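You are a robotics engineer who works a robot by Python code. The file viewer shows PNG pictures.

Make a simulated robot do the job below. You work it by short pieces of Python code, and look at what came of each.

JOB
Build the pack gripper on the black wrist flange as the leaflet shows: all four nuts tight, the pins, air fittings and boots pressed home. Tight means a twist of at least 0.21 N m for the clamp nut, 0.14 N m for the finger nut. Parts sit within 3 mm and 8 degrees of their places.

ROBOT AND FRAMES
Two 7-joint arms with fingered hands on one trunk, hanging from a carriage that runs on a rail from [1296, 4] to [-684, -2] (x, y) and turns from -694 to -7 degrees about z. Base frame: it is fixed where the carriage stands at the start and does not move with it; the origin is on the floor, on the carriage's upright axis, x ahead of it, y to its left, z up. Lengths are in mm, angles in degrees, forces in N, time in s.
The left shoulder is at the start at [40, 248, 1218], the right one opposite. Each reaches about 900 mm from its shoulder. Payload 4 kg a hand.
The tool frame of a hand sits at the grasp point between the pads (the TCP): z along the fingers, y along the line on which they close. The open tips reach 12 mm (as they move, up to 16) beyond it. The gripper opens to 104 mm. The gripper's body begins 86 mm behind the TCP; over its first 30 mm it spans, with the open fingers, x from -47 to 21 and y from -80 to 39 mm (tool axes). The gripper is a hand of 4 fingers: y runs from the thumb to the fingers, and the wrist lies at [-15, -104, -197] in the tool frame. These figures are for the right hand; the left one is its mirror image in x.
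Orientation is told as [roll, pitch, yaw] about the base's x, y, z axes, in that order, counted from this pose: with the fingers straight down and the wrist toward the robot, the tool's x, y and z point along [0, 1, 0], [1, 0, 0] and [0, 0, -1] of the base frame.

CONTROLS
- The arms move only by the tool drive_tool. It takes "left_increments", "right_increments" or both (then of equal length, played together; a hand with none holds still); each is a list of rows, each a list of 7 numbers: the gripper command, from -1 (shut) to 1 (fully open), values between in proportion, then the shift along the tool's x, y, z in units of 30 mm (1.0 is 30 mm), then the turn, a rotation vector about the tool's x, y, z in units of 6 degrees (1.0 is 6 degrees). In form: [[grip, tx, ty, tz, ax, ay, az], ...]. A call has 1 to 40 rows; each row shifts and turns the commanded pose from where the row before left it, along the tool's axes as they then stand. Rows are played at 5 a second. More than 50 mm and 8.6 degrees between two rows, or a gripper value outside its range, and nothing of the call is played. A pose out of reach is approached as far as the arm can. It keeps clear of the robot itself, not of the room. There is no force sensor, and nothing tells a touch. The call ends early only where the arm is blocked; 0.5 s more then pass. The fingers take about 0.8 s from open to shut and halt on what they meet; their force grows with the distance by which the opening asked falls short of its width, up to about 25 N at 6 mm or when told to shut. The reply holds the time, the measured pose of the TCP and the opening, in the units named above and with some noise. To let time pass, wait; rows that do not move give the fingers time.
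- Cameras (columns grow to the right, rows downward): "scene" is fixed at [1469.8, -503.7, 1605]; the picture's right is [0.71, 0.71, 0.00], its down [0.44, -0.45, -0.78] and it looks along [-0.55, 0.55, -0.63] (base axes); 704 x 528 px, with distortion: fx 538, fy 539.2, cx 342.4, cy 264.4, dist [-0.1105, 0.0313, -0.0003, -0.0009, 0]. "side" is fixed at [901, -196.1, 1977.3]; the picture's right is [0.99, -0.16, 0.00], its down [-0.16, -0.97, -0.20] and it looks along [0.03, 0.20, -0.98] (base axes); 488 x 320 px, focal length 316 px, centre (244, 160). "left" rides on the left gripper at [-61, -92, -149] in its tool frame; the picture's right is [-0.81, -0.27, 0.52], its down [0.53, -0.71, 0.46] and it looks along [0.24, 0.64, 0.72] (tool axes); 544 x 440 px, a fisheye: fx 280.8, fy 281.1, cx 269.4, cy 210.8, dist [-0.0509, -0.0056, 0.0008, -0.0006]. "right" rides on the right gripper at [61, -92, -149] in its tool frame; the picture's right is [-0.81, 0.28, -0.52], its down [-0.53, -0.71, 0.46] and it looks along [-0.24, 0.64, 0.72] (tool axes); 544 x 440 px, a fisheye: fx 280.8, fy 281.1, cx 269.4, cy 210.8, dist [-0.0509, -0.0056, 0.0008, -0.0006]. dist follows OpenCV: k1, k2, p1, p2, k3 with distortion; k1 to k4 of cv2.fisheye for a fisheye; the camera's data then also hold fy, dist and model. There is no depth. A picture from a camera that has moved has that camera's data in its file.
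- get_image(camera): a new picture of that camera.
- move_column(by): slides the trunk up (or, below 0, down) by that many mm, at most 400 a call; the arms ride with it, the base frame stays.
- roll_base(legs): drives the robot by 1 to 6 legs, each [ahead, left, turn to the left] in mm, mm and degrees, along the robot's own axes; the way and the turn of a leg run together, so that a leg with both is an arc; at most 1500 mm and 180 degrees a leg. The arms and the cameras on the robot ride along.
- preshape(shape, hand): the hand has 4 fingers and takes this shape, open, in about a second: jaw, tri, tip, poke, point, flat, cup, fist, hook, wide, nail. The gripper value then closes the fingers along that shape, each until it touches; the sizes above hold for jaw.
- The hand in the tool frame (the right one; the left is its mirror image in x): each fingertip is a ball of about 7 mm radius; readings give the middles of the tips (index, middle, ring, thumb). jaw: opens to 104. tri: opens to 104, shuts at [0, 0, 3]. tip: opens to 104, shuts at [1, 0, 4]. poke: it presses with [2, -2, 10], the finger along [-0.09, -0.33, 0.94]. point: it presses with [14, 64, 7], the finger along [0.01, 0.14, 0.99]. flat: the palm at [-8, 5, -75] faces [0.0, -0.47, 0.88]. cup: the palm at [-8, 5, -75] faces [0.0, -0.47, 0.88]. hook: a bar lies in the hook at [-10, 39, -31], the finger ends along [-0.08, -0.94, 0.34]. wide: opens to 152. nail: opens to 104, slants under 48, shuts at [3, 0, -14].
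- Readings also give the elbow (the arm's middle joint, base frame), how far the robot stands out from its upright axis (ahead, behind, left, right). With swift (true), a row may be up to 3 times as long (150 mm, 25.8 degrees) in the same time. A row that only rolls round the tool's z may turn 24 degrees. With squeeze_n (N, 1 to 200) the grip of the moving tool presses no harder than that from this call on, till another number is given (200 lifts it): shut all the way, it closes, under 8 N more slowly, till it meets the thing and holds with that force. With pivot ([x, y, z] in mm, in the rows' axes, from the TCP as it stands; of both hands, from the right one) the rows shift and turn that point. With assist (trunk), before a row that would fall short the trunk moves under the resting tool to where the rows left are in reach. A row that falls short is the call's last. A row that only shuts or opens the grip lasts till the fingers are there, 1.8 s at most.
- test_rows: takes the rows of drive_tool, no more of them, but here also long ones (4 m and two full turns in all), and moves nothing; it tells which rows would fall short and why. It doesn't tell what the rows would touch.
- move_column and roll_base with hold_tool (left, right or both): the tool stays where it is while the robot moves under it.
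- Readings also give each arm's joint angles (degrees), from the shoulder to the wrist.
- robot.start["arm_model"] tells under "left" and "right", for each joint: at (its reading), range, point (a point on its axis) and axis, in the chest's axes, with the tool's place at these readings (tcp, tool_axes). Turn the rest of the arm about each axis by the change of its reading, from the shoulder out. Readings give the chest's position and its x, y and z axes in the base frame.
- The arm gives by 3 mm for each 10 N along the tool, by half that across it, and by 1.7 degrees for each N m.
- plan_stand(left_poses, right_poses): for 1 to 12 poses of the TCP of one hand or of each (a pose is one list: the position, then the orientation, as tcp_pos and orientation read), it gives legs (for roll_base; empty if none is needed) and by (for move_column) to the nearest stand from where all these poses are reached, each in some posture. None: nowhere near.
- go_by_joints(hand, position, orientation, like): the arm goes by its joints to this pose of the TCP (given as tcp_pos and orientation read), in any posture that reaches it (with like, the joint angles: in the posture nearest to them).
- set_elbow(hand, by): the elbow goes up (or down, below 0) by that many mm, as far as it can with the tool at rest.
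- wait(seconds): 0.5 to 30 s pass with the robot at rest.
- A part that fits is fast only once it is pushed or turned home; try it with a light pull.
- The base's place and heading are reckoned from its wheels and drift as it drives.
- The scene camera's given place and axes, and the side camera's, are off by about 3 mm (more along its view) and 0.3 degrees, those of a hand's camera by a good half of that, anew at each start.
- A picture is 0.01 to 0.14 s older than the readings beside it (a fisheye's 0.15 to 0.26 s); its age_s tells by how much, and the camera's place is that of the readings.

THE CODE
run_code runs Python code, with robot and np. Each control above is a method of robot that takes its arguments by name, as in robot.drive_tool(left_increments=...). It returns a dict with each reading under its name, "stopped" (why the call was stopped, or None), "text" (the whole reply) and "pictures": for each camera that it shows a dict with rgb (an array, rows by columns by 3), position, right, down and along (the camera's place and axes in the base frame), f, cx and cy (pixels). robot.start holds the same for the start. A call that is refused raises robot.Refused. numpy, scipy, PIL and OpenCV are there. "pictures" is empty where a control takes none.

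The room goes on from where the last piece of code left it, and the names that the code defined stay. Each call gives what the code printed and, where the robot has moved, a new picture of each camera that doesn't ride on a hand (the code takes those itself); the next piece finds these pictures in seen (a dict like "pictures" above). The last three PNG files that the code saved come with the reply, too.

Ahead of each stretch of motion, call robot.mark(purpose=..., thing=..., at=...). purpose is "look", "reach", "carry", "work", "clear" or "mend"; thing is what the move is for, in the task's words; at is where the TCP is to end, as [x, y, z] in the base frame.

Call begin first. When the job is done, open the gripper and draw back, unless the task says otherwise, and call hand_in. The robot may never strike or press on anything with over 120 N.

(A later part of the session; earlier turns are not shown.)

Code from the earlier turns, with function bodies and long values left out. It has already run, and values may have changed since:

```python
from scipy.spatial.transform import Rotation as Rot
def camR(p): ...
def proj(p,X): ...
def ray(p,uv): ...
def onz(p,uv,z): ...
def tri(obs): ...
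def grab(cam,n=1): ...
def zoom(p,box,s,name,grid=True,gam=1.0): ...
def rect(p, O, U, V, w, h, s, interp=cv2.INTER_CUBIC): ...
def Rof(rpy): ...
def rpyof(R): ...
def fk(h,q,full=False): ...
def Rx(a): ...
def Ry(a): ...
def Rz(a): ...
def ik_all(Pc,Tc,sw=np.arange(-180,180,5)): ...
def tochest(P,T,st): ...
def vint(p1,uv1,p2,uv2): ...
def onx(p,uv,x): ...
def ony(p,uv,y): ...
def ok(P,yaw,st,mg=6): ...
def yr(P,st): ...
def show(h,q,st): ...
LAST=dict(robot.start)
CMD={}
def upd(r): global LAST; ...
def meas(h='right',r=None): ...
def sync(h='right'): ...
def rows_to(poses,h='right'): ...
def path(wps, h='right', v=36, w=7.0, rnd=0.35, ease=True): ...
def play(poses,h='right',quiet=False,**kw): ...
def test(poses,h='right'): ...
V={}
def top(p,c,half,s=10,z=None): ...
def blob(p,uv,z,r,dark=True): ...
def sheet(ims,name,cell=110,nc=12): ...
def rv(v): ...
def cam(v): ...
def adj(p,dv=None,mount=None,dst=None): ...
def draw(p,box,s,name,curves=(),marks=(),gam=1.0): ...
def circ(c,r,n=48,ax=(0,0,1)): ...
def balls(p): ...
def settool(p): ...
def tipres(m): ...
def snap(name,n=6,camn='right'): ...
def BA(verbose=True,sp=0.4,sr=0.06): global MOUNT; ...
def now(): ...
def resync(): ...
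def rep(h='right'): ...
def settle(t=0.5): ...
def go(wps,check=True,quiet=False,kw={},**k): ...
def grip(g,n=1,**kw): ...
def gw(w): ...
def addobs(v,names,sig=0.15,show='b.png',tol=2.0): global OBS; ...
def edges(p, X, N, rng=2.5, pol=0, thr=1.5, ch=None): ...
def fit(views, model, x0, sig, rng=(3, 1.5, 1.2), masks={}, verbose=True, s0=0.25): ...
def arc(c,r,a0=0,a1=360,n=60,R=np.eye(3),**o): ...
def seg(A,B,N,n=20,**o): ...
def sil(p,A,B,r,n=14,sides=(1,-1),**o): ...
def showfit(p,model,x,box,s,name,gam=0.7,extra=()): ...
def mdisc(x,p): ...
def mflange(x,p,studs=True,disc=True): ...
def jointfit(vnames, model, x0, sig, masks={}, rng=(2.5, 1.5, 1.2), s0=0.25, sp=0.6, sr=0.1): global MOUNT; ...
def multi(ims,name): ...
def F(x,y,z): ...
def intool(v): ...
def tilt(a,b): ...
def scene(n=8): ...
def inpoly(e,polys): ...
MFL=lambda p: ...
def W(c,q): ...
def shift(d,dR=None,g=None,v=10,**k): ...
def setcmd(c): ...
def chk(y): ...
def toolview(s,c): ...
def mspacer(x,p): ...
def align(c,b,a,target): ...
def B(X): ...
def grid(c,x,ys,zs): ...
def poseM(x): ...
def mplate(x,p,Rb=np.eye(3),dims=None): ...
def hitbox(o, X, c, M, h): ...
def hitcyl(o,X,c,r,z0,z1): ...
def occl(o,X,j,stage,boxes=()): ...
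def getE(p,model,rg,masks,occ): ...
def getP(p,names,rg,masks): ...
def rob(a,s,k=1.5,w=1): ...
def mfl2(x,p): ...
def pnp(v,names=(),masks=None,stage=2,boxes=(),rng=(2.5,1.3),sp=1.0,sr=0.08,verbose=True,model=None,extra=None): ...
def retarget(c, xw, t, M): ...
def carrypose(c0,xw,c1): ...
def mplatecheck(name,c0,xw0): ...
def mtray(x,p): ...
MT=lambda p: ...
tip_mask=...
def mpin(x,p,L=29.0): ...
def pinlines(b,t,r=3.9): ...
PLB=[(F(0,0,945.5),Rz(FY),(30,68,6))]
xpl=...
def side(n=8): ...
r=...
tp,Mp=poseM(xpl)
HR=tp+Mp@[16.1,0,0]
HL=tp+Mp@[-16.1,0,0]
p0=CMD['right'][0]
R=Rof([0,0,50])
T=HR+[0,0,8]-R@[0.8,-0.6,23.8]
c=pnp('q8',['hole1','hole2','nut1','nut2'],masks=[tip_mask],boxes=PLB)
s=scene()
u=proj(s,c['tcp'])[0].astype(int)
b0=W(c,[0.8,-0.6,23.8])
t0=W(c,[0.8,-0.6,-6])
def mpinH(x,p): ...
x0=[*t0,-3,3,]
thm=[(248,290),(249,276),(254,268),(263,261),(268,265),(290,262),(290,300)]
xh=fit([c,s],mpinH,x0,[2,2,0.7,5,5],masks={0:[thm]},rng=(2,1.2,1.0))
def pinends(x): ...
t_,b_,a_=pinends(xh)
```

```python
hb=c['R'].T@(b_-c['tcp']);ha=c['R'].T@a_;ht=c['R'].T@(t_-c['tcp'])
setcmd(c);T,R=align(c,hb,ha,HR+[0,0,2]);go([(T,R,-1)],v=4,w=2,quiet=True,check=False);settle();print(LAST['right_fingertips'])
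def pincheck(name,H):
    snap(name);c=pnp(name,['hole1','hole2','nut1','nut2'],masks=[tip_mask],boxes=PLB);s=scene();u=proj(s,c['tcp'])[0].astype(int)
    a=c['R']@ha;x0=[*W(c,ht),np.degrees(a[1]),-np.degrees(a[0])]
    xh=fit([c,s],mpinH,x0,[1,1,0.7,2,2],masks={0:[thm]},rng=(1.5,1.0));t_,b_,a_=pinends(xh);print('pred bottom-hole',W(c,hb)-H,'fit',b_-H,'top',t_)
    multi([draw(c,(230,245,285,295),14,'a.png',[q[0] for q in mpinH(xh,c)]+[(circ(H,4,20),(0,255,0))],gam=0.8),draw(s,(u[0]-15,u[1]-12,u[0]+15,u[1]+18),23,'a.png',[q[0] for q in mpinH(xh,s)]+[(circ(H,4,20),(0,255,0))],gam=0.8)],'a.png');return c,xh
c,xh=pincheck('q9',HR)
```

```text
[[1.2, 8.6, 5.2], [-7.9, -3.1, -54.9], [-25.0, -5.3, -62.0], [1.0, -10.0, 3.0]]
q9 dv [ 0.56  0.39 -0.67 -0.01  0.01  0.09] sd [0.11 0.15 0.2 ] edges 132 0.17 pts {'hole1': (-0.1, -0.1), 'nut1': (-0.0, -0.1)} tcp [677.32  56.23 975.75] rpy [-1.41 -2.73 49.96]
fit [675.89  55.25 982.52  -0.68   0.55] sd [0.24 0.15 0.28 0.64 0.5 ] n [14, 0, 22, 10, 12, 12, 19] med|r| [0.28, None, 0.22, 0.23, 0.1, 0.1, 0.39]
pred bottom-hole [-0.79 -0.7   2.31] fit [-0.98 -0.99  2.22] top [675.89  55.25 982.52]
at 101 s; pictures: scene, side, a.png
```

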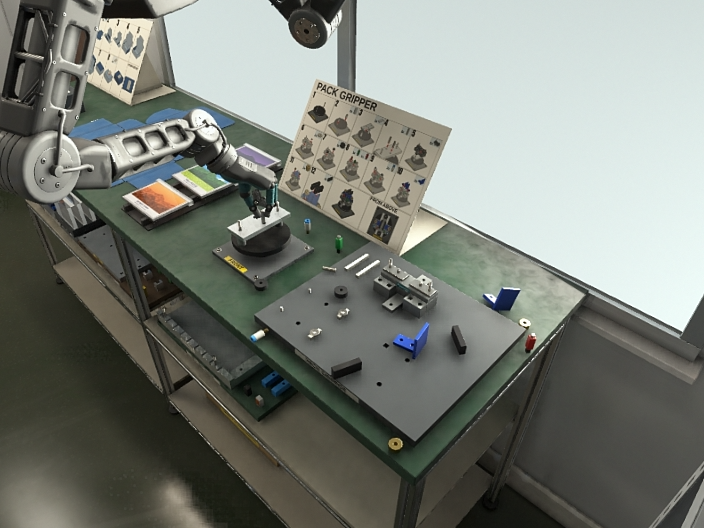

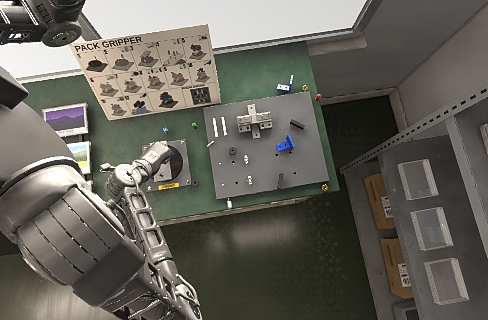

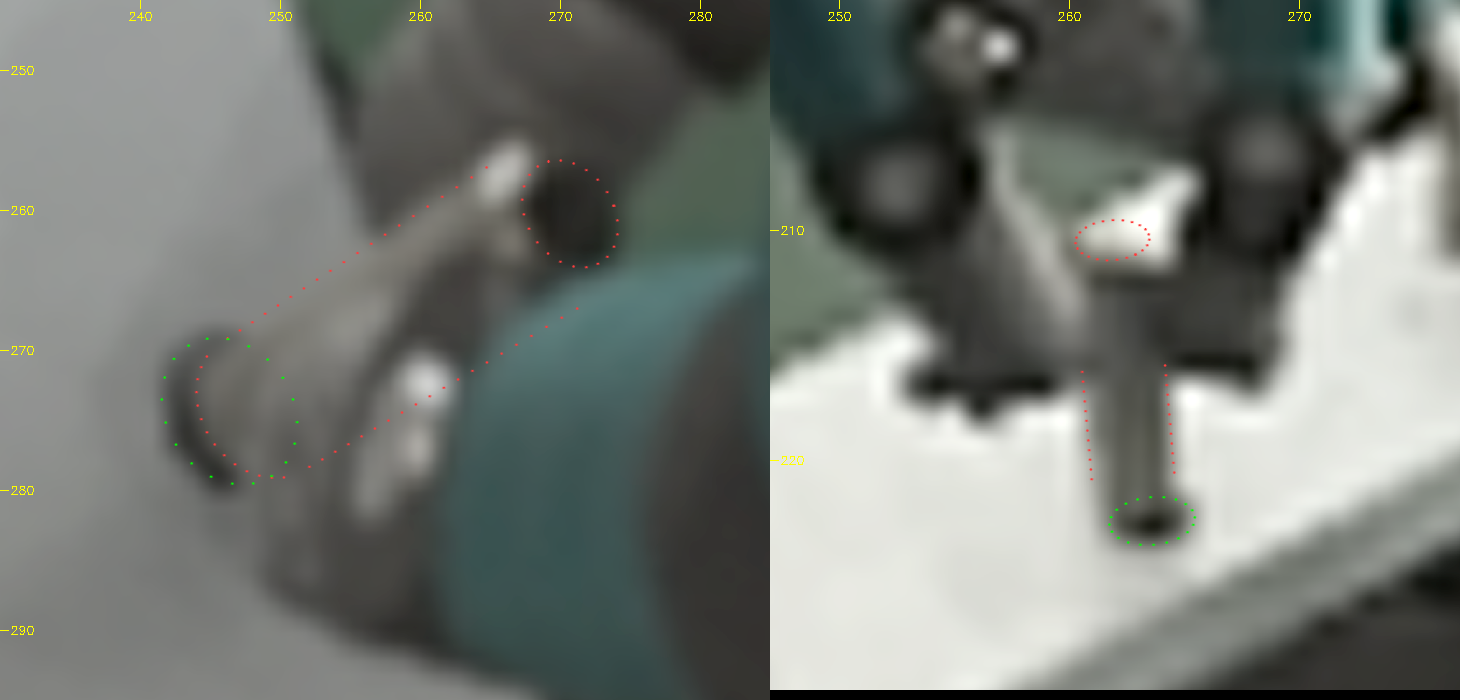

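```python
setcmd(c);p0,R,g=CMD['right'];go([(p0+[0.9,0.8,-0.8],R,-1),(p0+[0.9,0.8,-8.2],R,-1)],v=1.5,quiet=True,check=False);settle();print(LAST['right_fingertips'])
c,xh=pincheck('q10',HR);print(c['tcp']-CMD['right'][0])
```

```text
[[1.4, 8.4, 5.0], [-7.9, -3.1, -54.9], [-25.0, -5.3, -62.0], [0.9, -10.5, 2.8]]
q10 dv [-0.07  0.42 -0.37 -0.02  0.03  0.06] sd [0.1  0.14 0.2 ] edges 132 0.15 pts {'hole1': (-0.1, -0.0), 'nut1': (0.0, -0.1)} tcp [678.58  58.16 969.48] rpy [-1.3  -2.86 49.86]
fit [676.43  56.9  977.52  -1.85  -0.78] sd [0.27 0.17 0.32 0.61 0.47] n [16, 0, 22, 9, 12, 9, 12] med|r| [0.62, None, 0.22, 0.1, 0.14, 0.03, 0.34]
pred bottom-hole [ 0.46  1.3  -3.97] fit [ 0.26  0.04 -2.77] top [676.43  56.9  977.52]
[0.35 1.13 1.93]
at 104 s; pictures: scene, side, a.png
```

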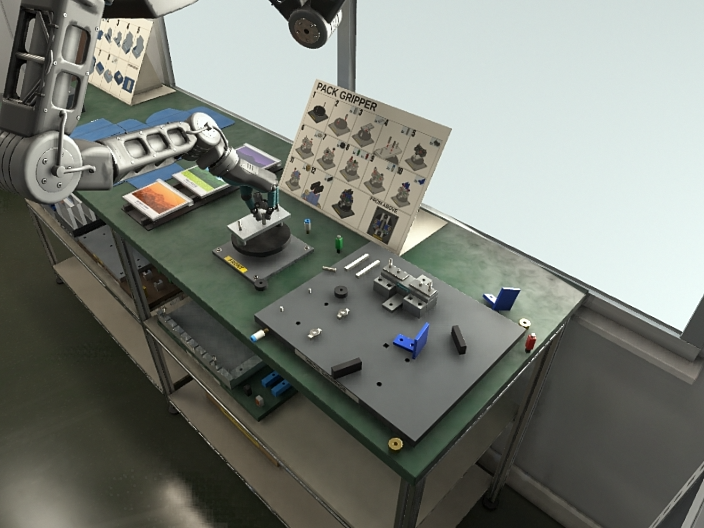

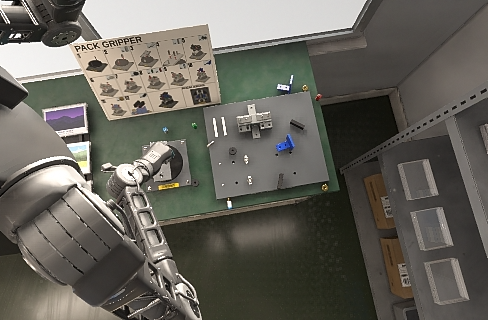

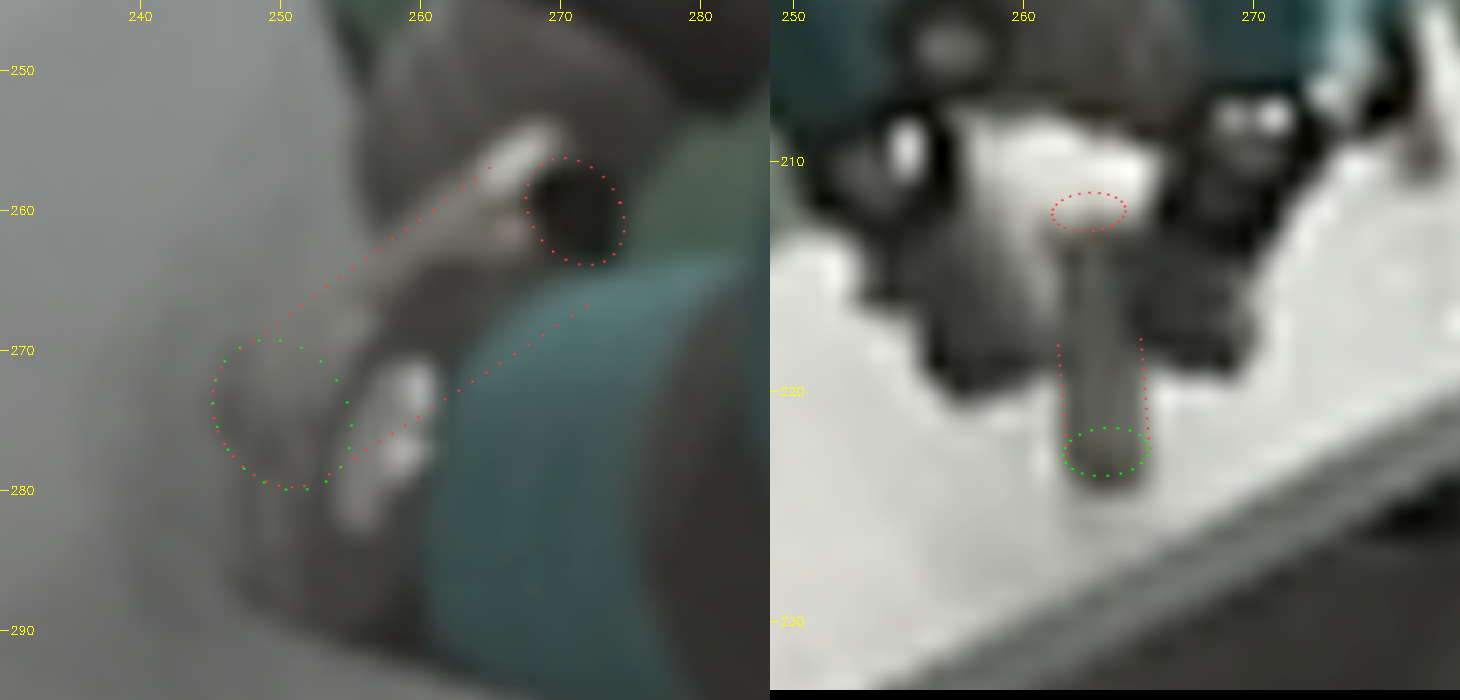

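```python
def platefit(c,s,x0=None,show='b.png',pm=None):
    u=proj(s,c['tcp'])[0]
    x=fit([c,s],mplate,xpl if x0 is None else x0,[1,1,1,1,4,1],masks={0:[tip_mask,[(235,262),(262,250),(262,290),(235,290)]] if pm is None else pm,1:[[(u[0]-18,u[1]-20),(u[0]+18,u[1]-20),(u[0]+10,u[1]+6),(u[0]+5,u[1]+14),(u[0]-5,u[1]+14),(u[0]-12,u[1]+6)]]},rng=(3,2,1.2))
    if show: multi([showfit(c,mplate,x,(160,160,340,400),3.5,show,0.8),showfit(s,mplate,x,(215,185,300,260),10,show,0.8)],show)
    return x
s=scene();x1=platefit(c,s);print(xpl)
```

```text
fit [661.1   55.49 951.57   0.03   7.2    0.11] sd [0.07 0.07 0.1  0.12 0.16 0.09] n [20, 24, 17, 40, 16, 10, 0, 16, 20, 30, 14, 20, 7, 14, 0, 0] med|r| [0.08, 0.04, 0.2, 0.1, 0.29, 0.25, None, 0.28, 0.04, 0.07, 0.03, 0.08, 0.14, 0.14, None, None]
[660.48  55.63 950.41  -0.04  -0.01   0.91]
at 104 s; pictures: b.png
```

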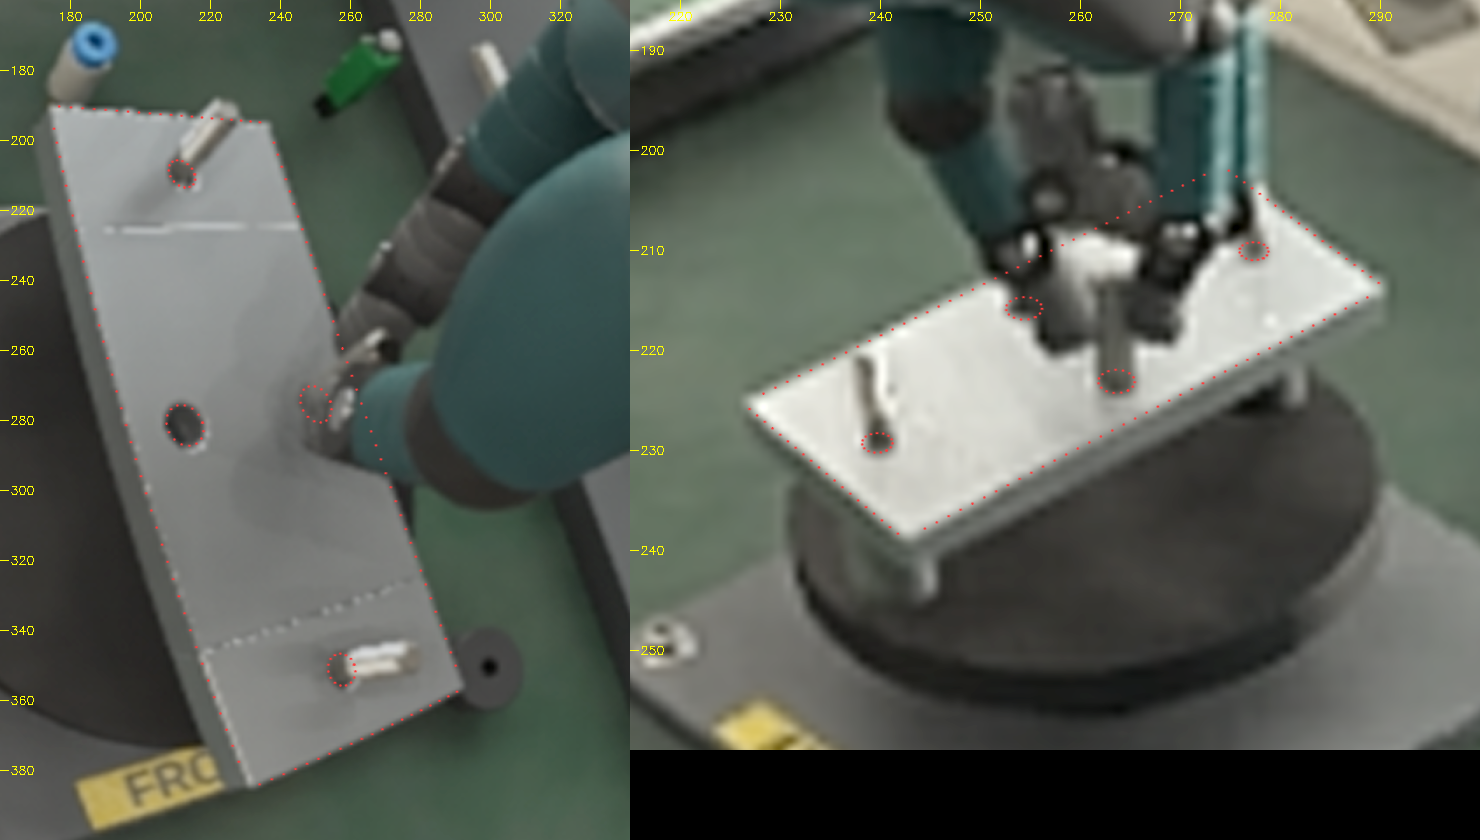

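```python
def rot2(a,b):
    a=np.array(a,float)/np.linalg.norm(a);b=np.array(b,float)/np.linalg.norm(b);ax=np.cross(a,b);s=np.linalg.norm(ax);return Rot.from_rotvec(ax/max(s,1e-9)*np.arctan2(s,a@b)).as_matrix()
tp1,Mp1=poseM(x1);H1=tp1+Mp1@[16.1,0,0];n1=Mp1[:,2];t_,b_,a_=pinends(xh)
dR=rot2(a_,-n1);pc,Rc_,g=CMD['right']
T=(H1-2.0*n1)+dR@(c['tcp']-b_)-1.9*n1;R=dR@c['R'];print(T-pc)
robot.mark(purpose='work',thing='pin',at=list(T-3*n1))
go([(T,R,-1),(T-3*n1,R,-1)],v=1.3,w=2.2,quiet=True,check=False);settle();print(LAST['right_fingertips'])
ht=c['R'].T@(t_-c['tcp']);hb=c['R'].T@(b_-c['tcp']);ha=c['R'].T@a_
c,xh=pincheck('q11',H1);print('arm give',c['tcp']-CMD['right'][0]);s=scene();x1=platefit(c,s,x1)
```

```text
[ 3.12 -0.   -0.42]
[[1.0, 7.7, 4.3], [-7.9, -3.1, -54.9], [-25.0, -5.3, -62.0], [-0.3, -11.5, 3.4]]
q11 dv [ 0.45  0.56 -0.73 -0.02  0.04 -0.04] sd [0.12 0.14 0.18] edges 162 0.14 pts {'nut1': (0.0, 0.1)} tcp [681.87  58.49 966.39] rpy [ 6.    0.62 49.82]
fit [681.67  57.48 975.05  -3.17   9.43] sd [0.32 0.24 0.31 0.74 0.83] n [7, 0, 6, 9, 12, 11, 18] med|r| [0.21, None, 0.26, 0.05, 0.27, 0.19, 0.21]
pred bottom-hole [ 0.11  1.51 -4.63] fit [-0.3   0.32 -3.95] top [681.67  57.48 975.05]
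arm give [0.9  1.46 2.23]
fit [661.28  55.69 951.39  -0.05   7.86   0.17] sd [0.07 0.1  0.13 0.13 0.21 0.08] n [10, 23, 18, 40, 15, 12, 0, 16, 20, 25, 12, 20, 2, 14, 0, 0] med|r| [0.31, 0.16, 0.17, 0.1, 0.14, 0.49, None, 0.19, 0.08, 0.09, 0.09, 0.11, 0.75, 0.08, None, None]
at 106 s; pictures: scene, side, a.png, b.png
```

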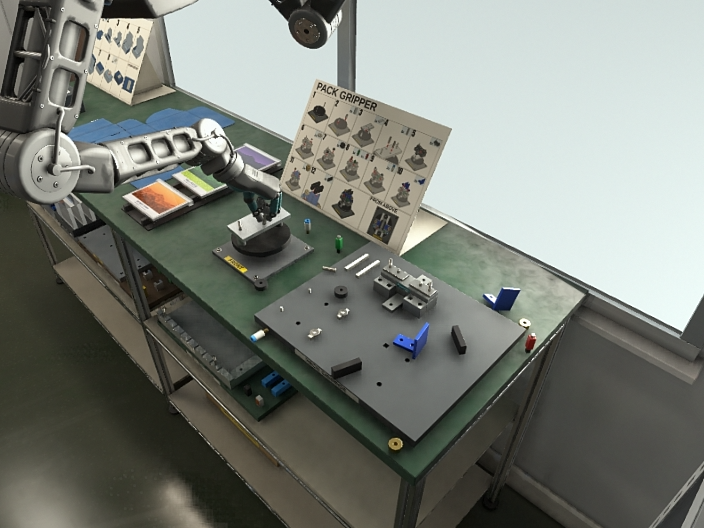

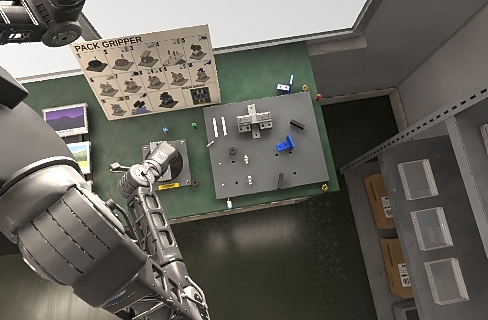

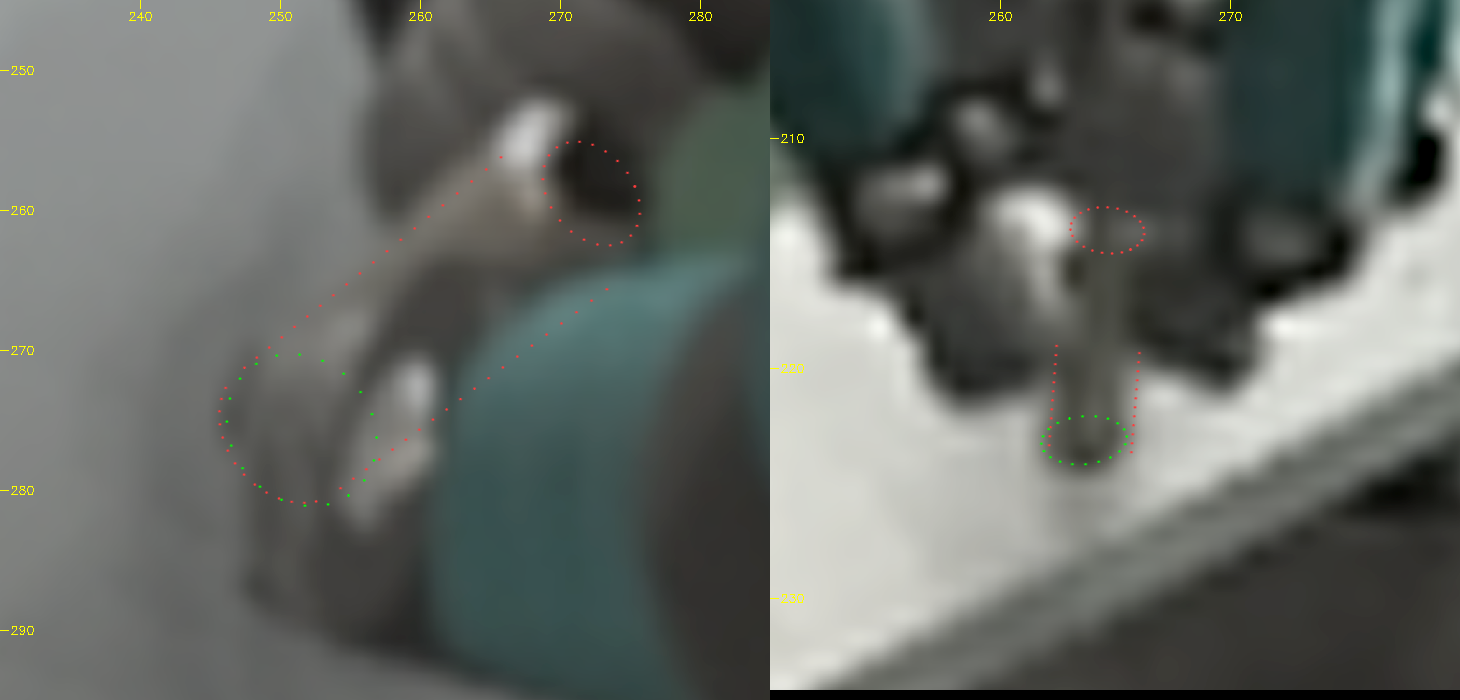

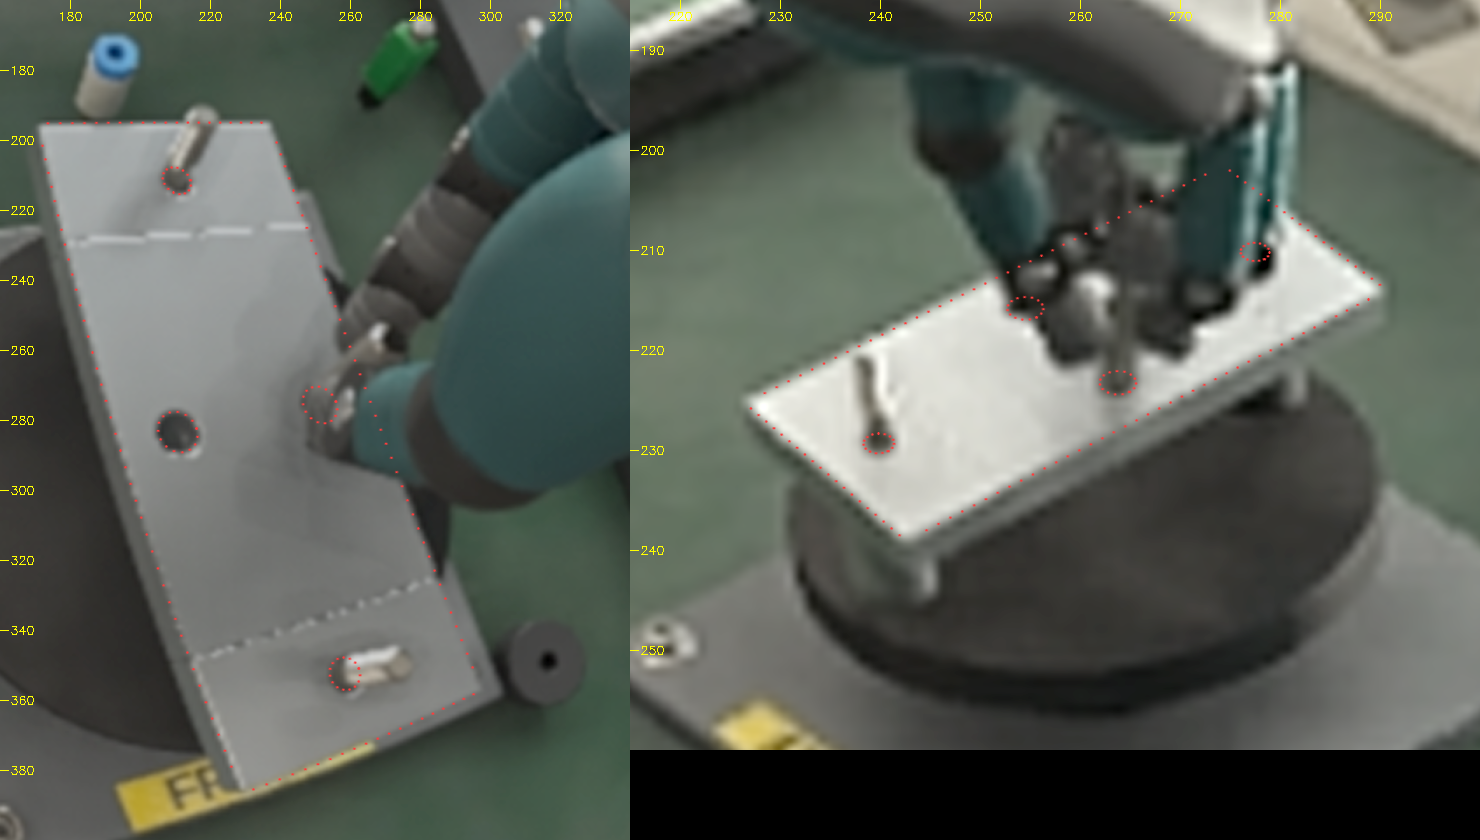

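```python
def lineray(A,a,p,uv):
    d=ray(p,uv);t=np.linalg.lstsq(np.array([a,-d]).T,p['position']-A,rcond=None)[0];return t[0],np.linalg.norm(A+t[0]*a-p['position']-t[1]*d)
tp1,Mp1=poseM(x1);H1=tp1+Mp1@[16.1,0,0];n1=Mp1[:,2]
for v,uv,pp in(('q10',(271.1,260),(0.6,-2.2,3.9)),('q11',(273,256.7),(-0.15,-3.1,3.85))):
    cc=cam(v);Q=W(cc,pp);a=(Q-H1)/np.linalg.norm(Q-H1);print(v,'axis',a,'n',n1,'top at',lineray(H1,a,cc,uv),'along n',lineray(H1,n1,cc,uv))
multi([zoom(V[v],(238,245,285,290),10,'a.png',gam=0.6) for v in('q9','q10','q11')],'a.png')
s=scene(16);zoom(s,(245,200,285,235),24,'b.png',gam=0.6);
```

```text
q10 axis [-0.02  0.08  1.  ] n [0.14 0.   0.99] top at (np.float64(27.771847907399703), np.float64(0.786362037963883)) along n (np.float64(24.2560653385518), np.float64(2.307045374580242))
q11 axis [0.18 0.04 0.98] n [0.14 0.   0.99] top at (np.float64(28.013686772040373), np.float64(1.5010144498021378)) along n (np.float64(29.481081511100538), np.float64(2.095969003517149))
at 106 s; pictures: a.png, b.png
```

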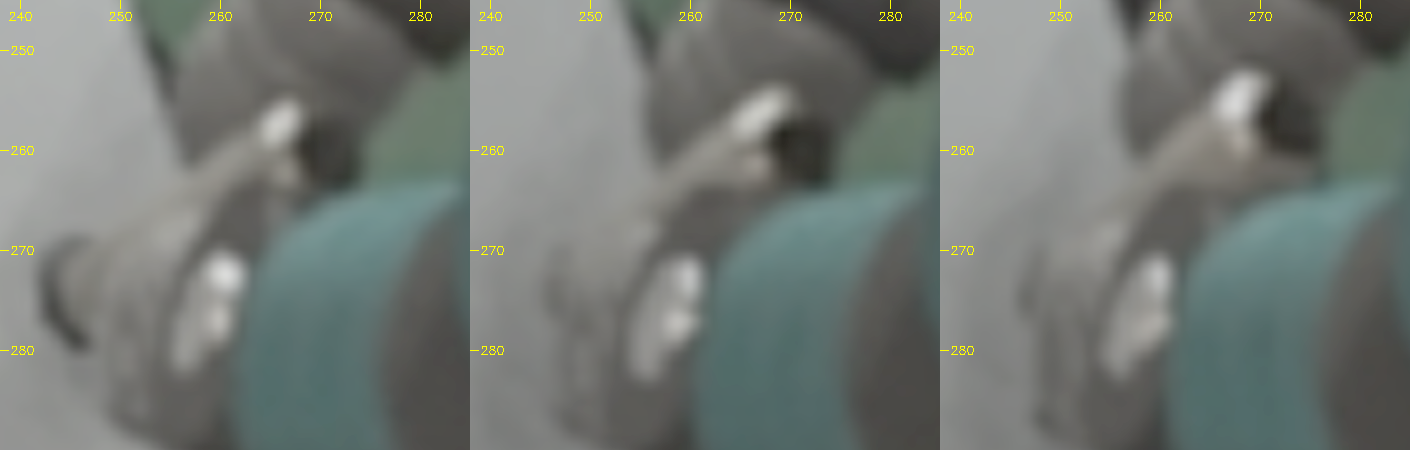

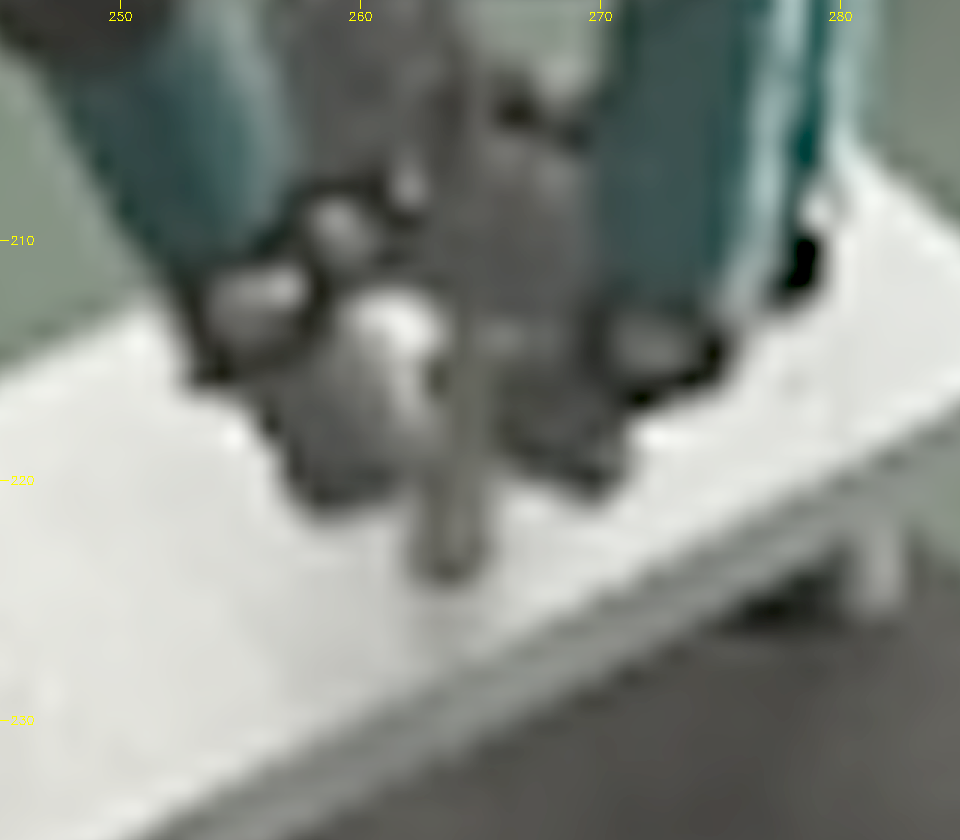

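```python
pc,R,g=CMD['right'];yt=R[:,1]*[1,1,0]
T=pc+[-0.6,-1.5,0]
play([(T,R,-1)],quiet=True,squeeze_n=9)
T2=T-2.5*n1-1.0*yt
go([(T2,R,-1)],v=1.2,quiet=True,check=False);settle();print(LAST['right_fingertips'])
snap('q12');c=pnp('q12',['hole1','hole2','nut1','nut2'],masks=[tip_mask],boxes=PLB);print('give',c['tcp']-CMD['right'][0])
s=scene();x1=platefit(c,s,x1,show=None)
multi([zoom(V[v],(238,245,285,290),10,'a.png',gam=0.6) for v in('q11','q12')]+[zoom(s,(245,200,285,230),15,'a.png',gam=0.6)],'a.png')
```

```text
[[1.0, 7.7, 4.3], [-8.2, -2.1, -57.7], [-24.4, -3.6, -64.8], [0.1, -9.2, 2.6]]
q12 dv [ 1.18 -0.52 -0.54 -0.02  0.03  0.01] sd [0.12 0.14 0.21] edges 163 0.19 pts {'nut1': (0.0, 0.1)} tcp [680.78  56.98 965.11] rpy [ 5.99  0.41 49.83]
give [1.41 2.21 3.42]
fit [661.18  55.82 951.32   0.01   7.92   0.19] sd [0.07 0.1  0.14 0.13 0.21 0.08] n [10, 22, 18, 40, 15, 10, 0, 16, 20, 25, 13, 19, 0, 14, 0, 0] med|r| [0.33, 0.08, 0.31, 0.11, 0.14, 0.43, None, 0.19, 0.09, 0.07, 0.11, 0.11, None, 0.09, None, None]
at 108 s; pictures: scene, side, a.png
```

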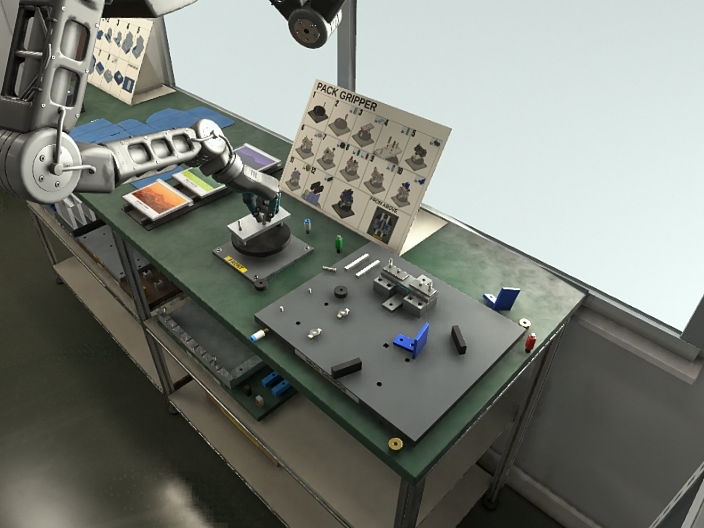

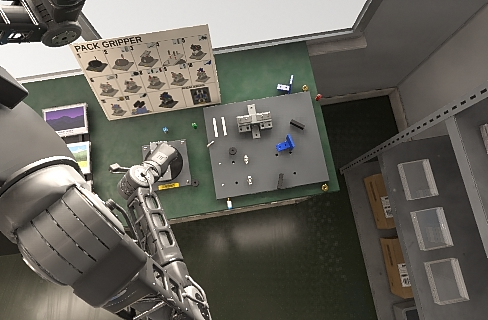

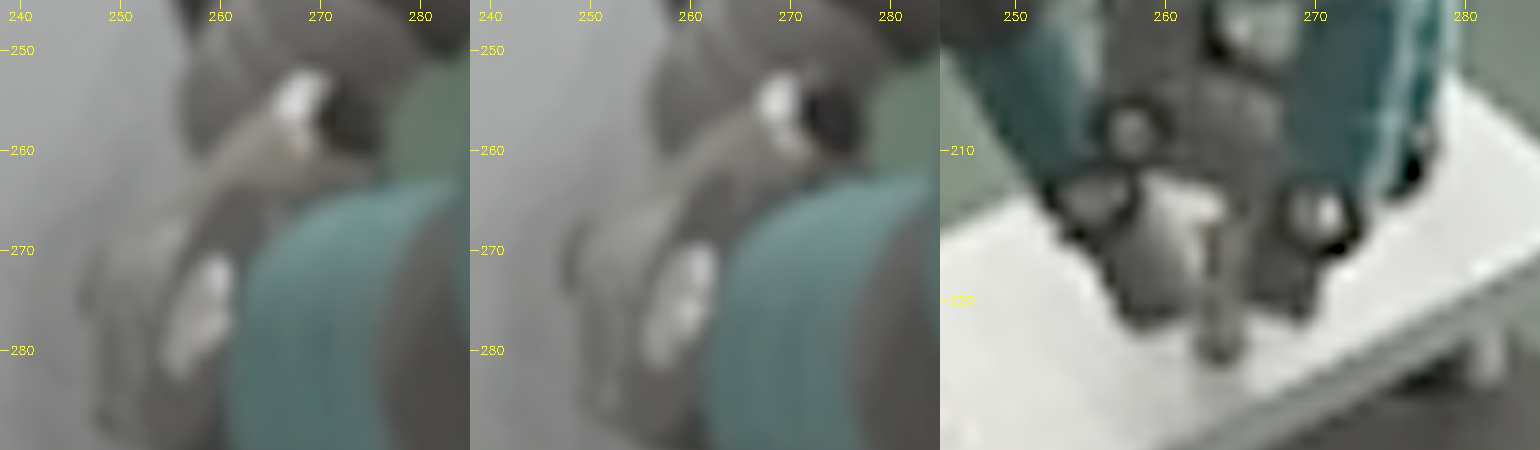

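```python
tp1,Mp1=poseM(x1);H1=tp1+Mp1@[16.1,0,0];n1=Mp1[:,2]
print('top along n',lineray(H1,n1,c,(274,256.3)))
pc,R,g=CMD['right'];T2=pc-3*n1-1.4*yt
go([(T2,R,-1)],v=1.5,quiet=True,check=False,kw=dict(squeeze_n=12));settle();print(LAST['right_fingertips'])
snap('q13');c=pnp('q13',['hole1','hole2','nut1','nut2'],masks=[tip_mask],boxes=PLB);print('give',c['tcp']-CMD['right'][0])
s=scene();x1=platefit(c,s,x1,show=None)
multi([zoom(V[v],(238,245,285,290),10,'a.png',gam=0.6) for v in('q12','q13')]+[zoom(s,(245,200,285,230),15,'a.png',gam=0.6)],'a.png')
```

```text
top along n (np.float64(27.603505101408427), np.float64(0.6851406044733236))
[[0.8, 7.1, 4.3], [-8.2, -2.1, -57.7], [-24.2, -3.6, -65.9], [0.1, -9.2, 2.6]]
q13 dv [ 0.45  1.09  0.44 -0.01  0.01  0.05] sd [0.11 0.14 0.21] edges 162 0.17 pts {'nut1': (0.1, -0.0)} tcp [680.27  56.44 961.78] rpy [ 5.92  0.48 49.77]
give [2.22 2.74 3.07]
fit [661.24  55.81 951.38   0.03   7.98   0.18] sd [0.07 0.1  0.13 0.13 0.21 0.08] n [10, 18, 18, 40, 14, 9, 0, 16, 20, 25, 13, 19, 0, 13, 0, 0] med|r| [0.37, 0.13, 0.22, 0.1, 0.27, 0.53, None, 0.17, 0.1, 0.06, 0.13, 0.09, None, 0.07, None, None]
at 110 s; pictures: scene, side, a.png
```

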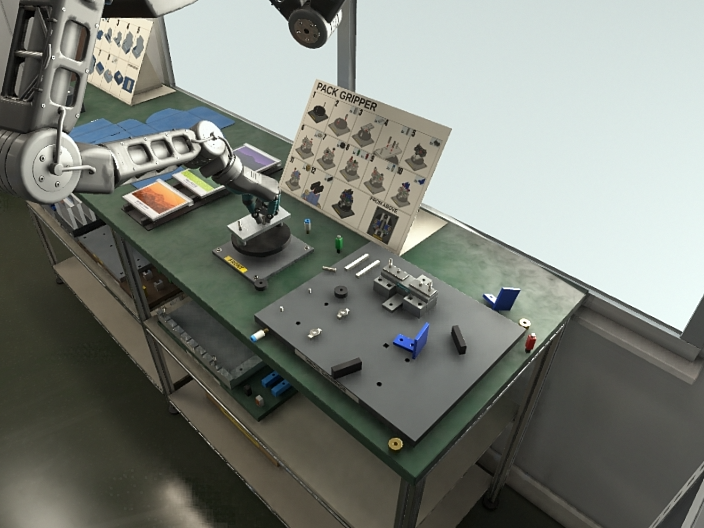

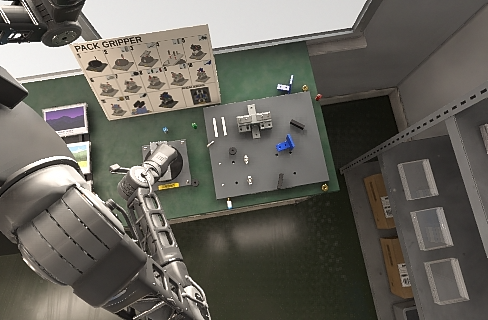

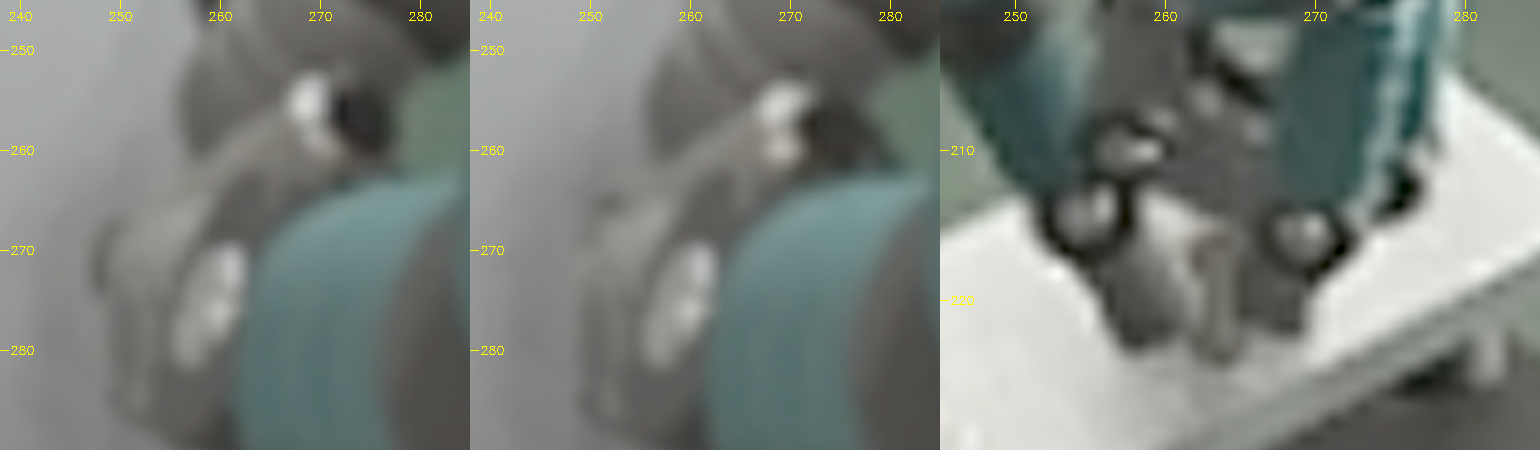

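```python
print('top along n',lineray(H1,n1,c,(274.3,258.3)))
pc,R,g=CMD['right'];T2=pc-3.5*n1+0.4*yt
go([(T2,R,-1)],v=1.5,quiet=True,check=False);settle();print(LAST['right_fingertips'])
snap('q14');c=pnp('q14',['hole1','hole2','nut1','nut2'],masks=[tip_mask],boxes=PLB);print('give',c['tcp']-CMD['right'][0])
s=scene();x1=platefit(c,s,x1,show=None)
multi([zoom(V[v],(238,245,285,290),10,'a.png',gam=0.6) for v in('q13','q14')]+[zoom(s,(245,200,285,230),15,'a.png',gam=0.6)],'a.png')
multi([zoom(V[v],b,14,'b.png',gam=0.8) for v,b in(('q4',(228,260,256,288)),('p2',(245,265,278,298)),('R4',(10,190,40,220)),('q0',(205,300,235,330)))],'b.png')
```

```text
top along n (np.float64(23.16340808463299), np.float64(0.9300135426857618))
[[0.8, 7.1, 4.3], [-8.2, -2.1, -57.7], [-24.2, -3.6, -65.9], [0.1, -9.2, 2.6]]
q14 dv [-0.16 -0.18 -1.17 -0.01  0.04 -0.05] sd [0.12 0.14 0.21] edges 162 0.18 pts {'nut1': (0.1, 0.2)} tcp [679.79  56.72 961.12] rpy [ 6.12  0.57 49.79]
give [1.96 2.71 5.87]
fit [661.15  55.83 951.43   0.06   7.95   0.24] sd [0.07 0.1  0.13 0.13 0.21 0.08] n [11, 18, 19, 40, 16, 10, 0, 16, 20, 25, 13, 19, 0, 14, 0, 0] med|r| [0.3, 0.13, 0.33, 0.12, 0.27, 0.35, None, 0.13, 0.11, 0.04, 0.16, 0.09, None, 0.09, None, None]
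at 111 s; pictures: scene, side, a.png, b.png
```

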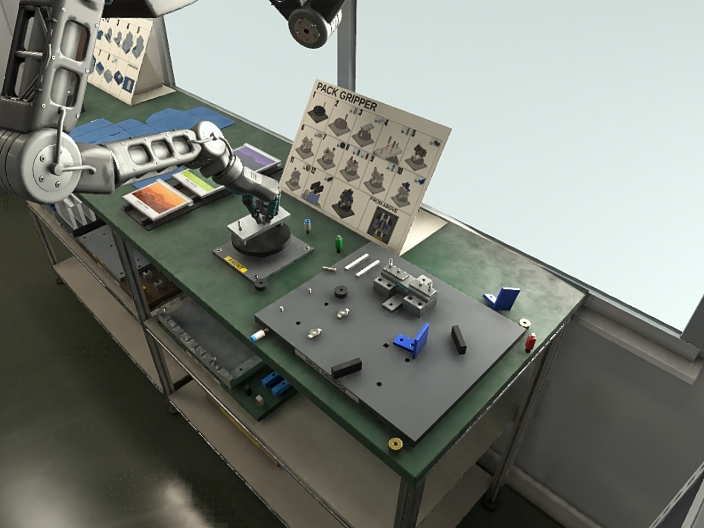

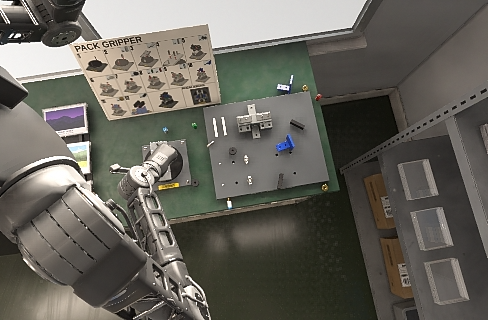

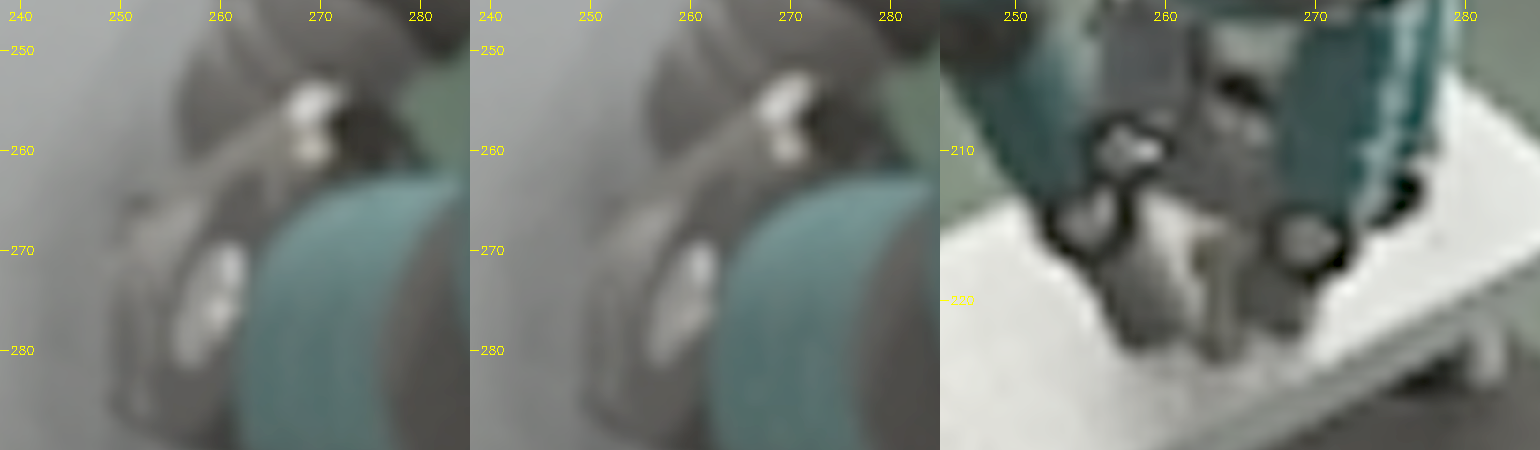

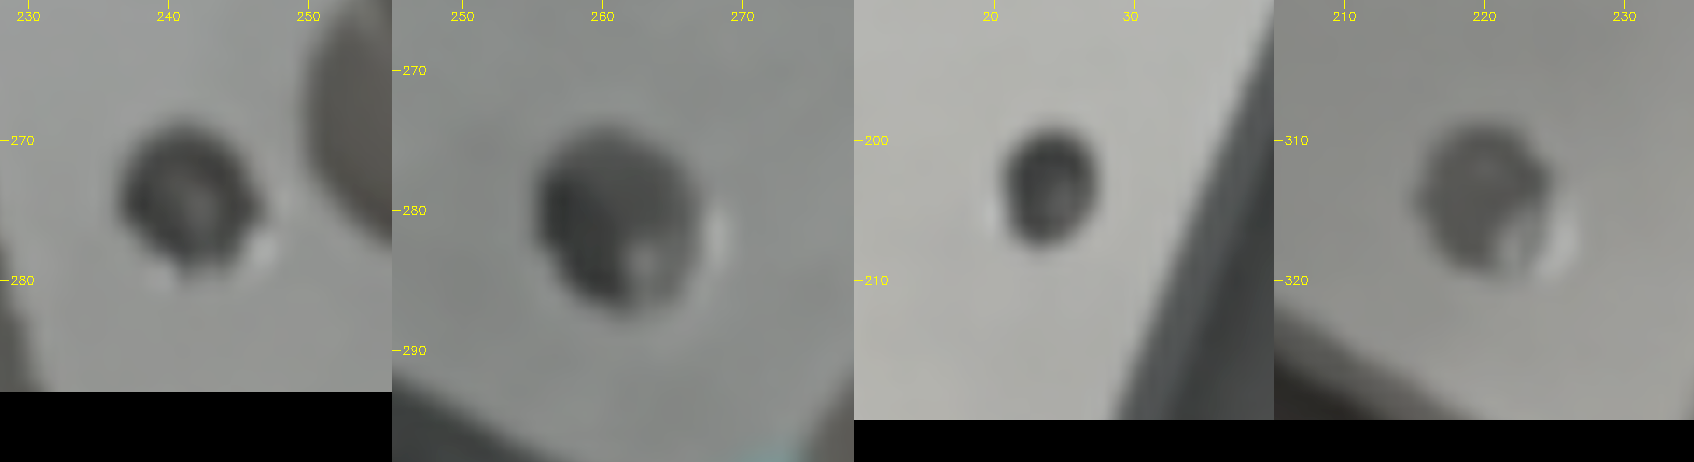

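```python
pc,R,g=CMD['right'];T=c['tcp']+[0,0,0.3]
robot.mark(purpose='clear',thing='pin',at=list(T+[0,0,45]))
go([(T,R,-1)],v=3,quiet=True,check=False,kw=dict(squeeze_n=5))
grip(gw(20),2)
go([(T+[0,0,22],Rof([3,0.3,52]),gw(20)),(T+[8,0,42],Rof([0,0,58]),gw(20))],v=15,quiet=True);settle()
snap('q15');c=pnp('q15',['hole1','hole2','nut1','nut2'],masks=[tip_mask],boxes=PLB);s=scene()
zoom(c,(150,180,330,400),4.5,'a.png',gam=0.8);zoom(s,(215,180,300,260),12,'b.png',gam=0.8);
```

```text
q15 dv [ 0.58  0.74 -1.29 -0.01  0.04  0.04] sd [0.14 0.17 0.18] edges 190 0.18 pts {'hole1': (0.0, -0.1), 'hole2': (-0.1, -0.0), 'nut1': (0.1, -0.1)} tcp [ 687.92   57.03 1002.76] rpy [ 0.1   0.07 58.18]
at 116 s; pictures: scene, side, a.png, b.png
```

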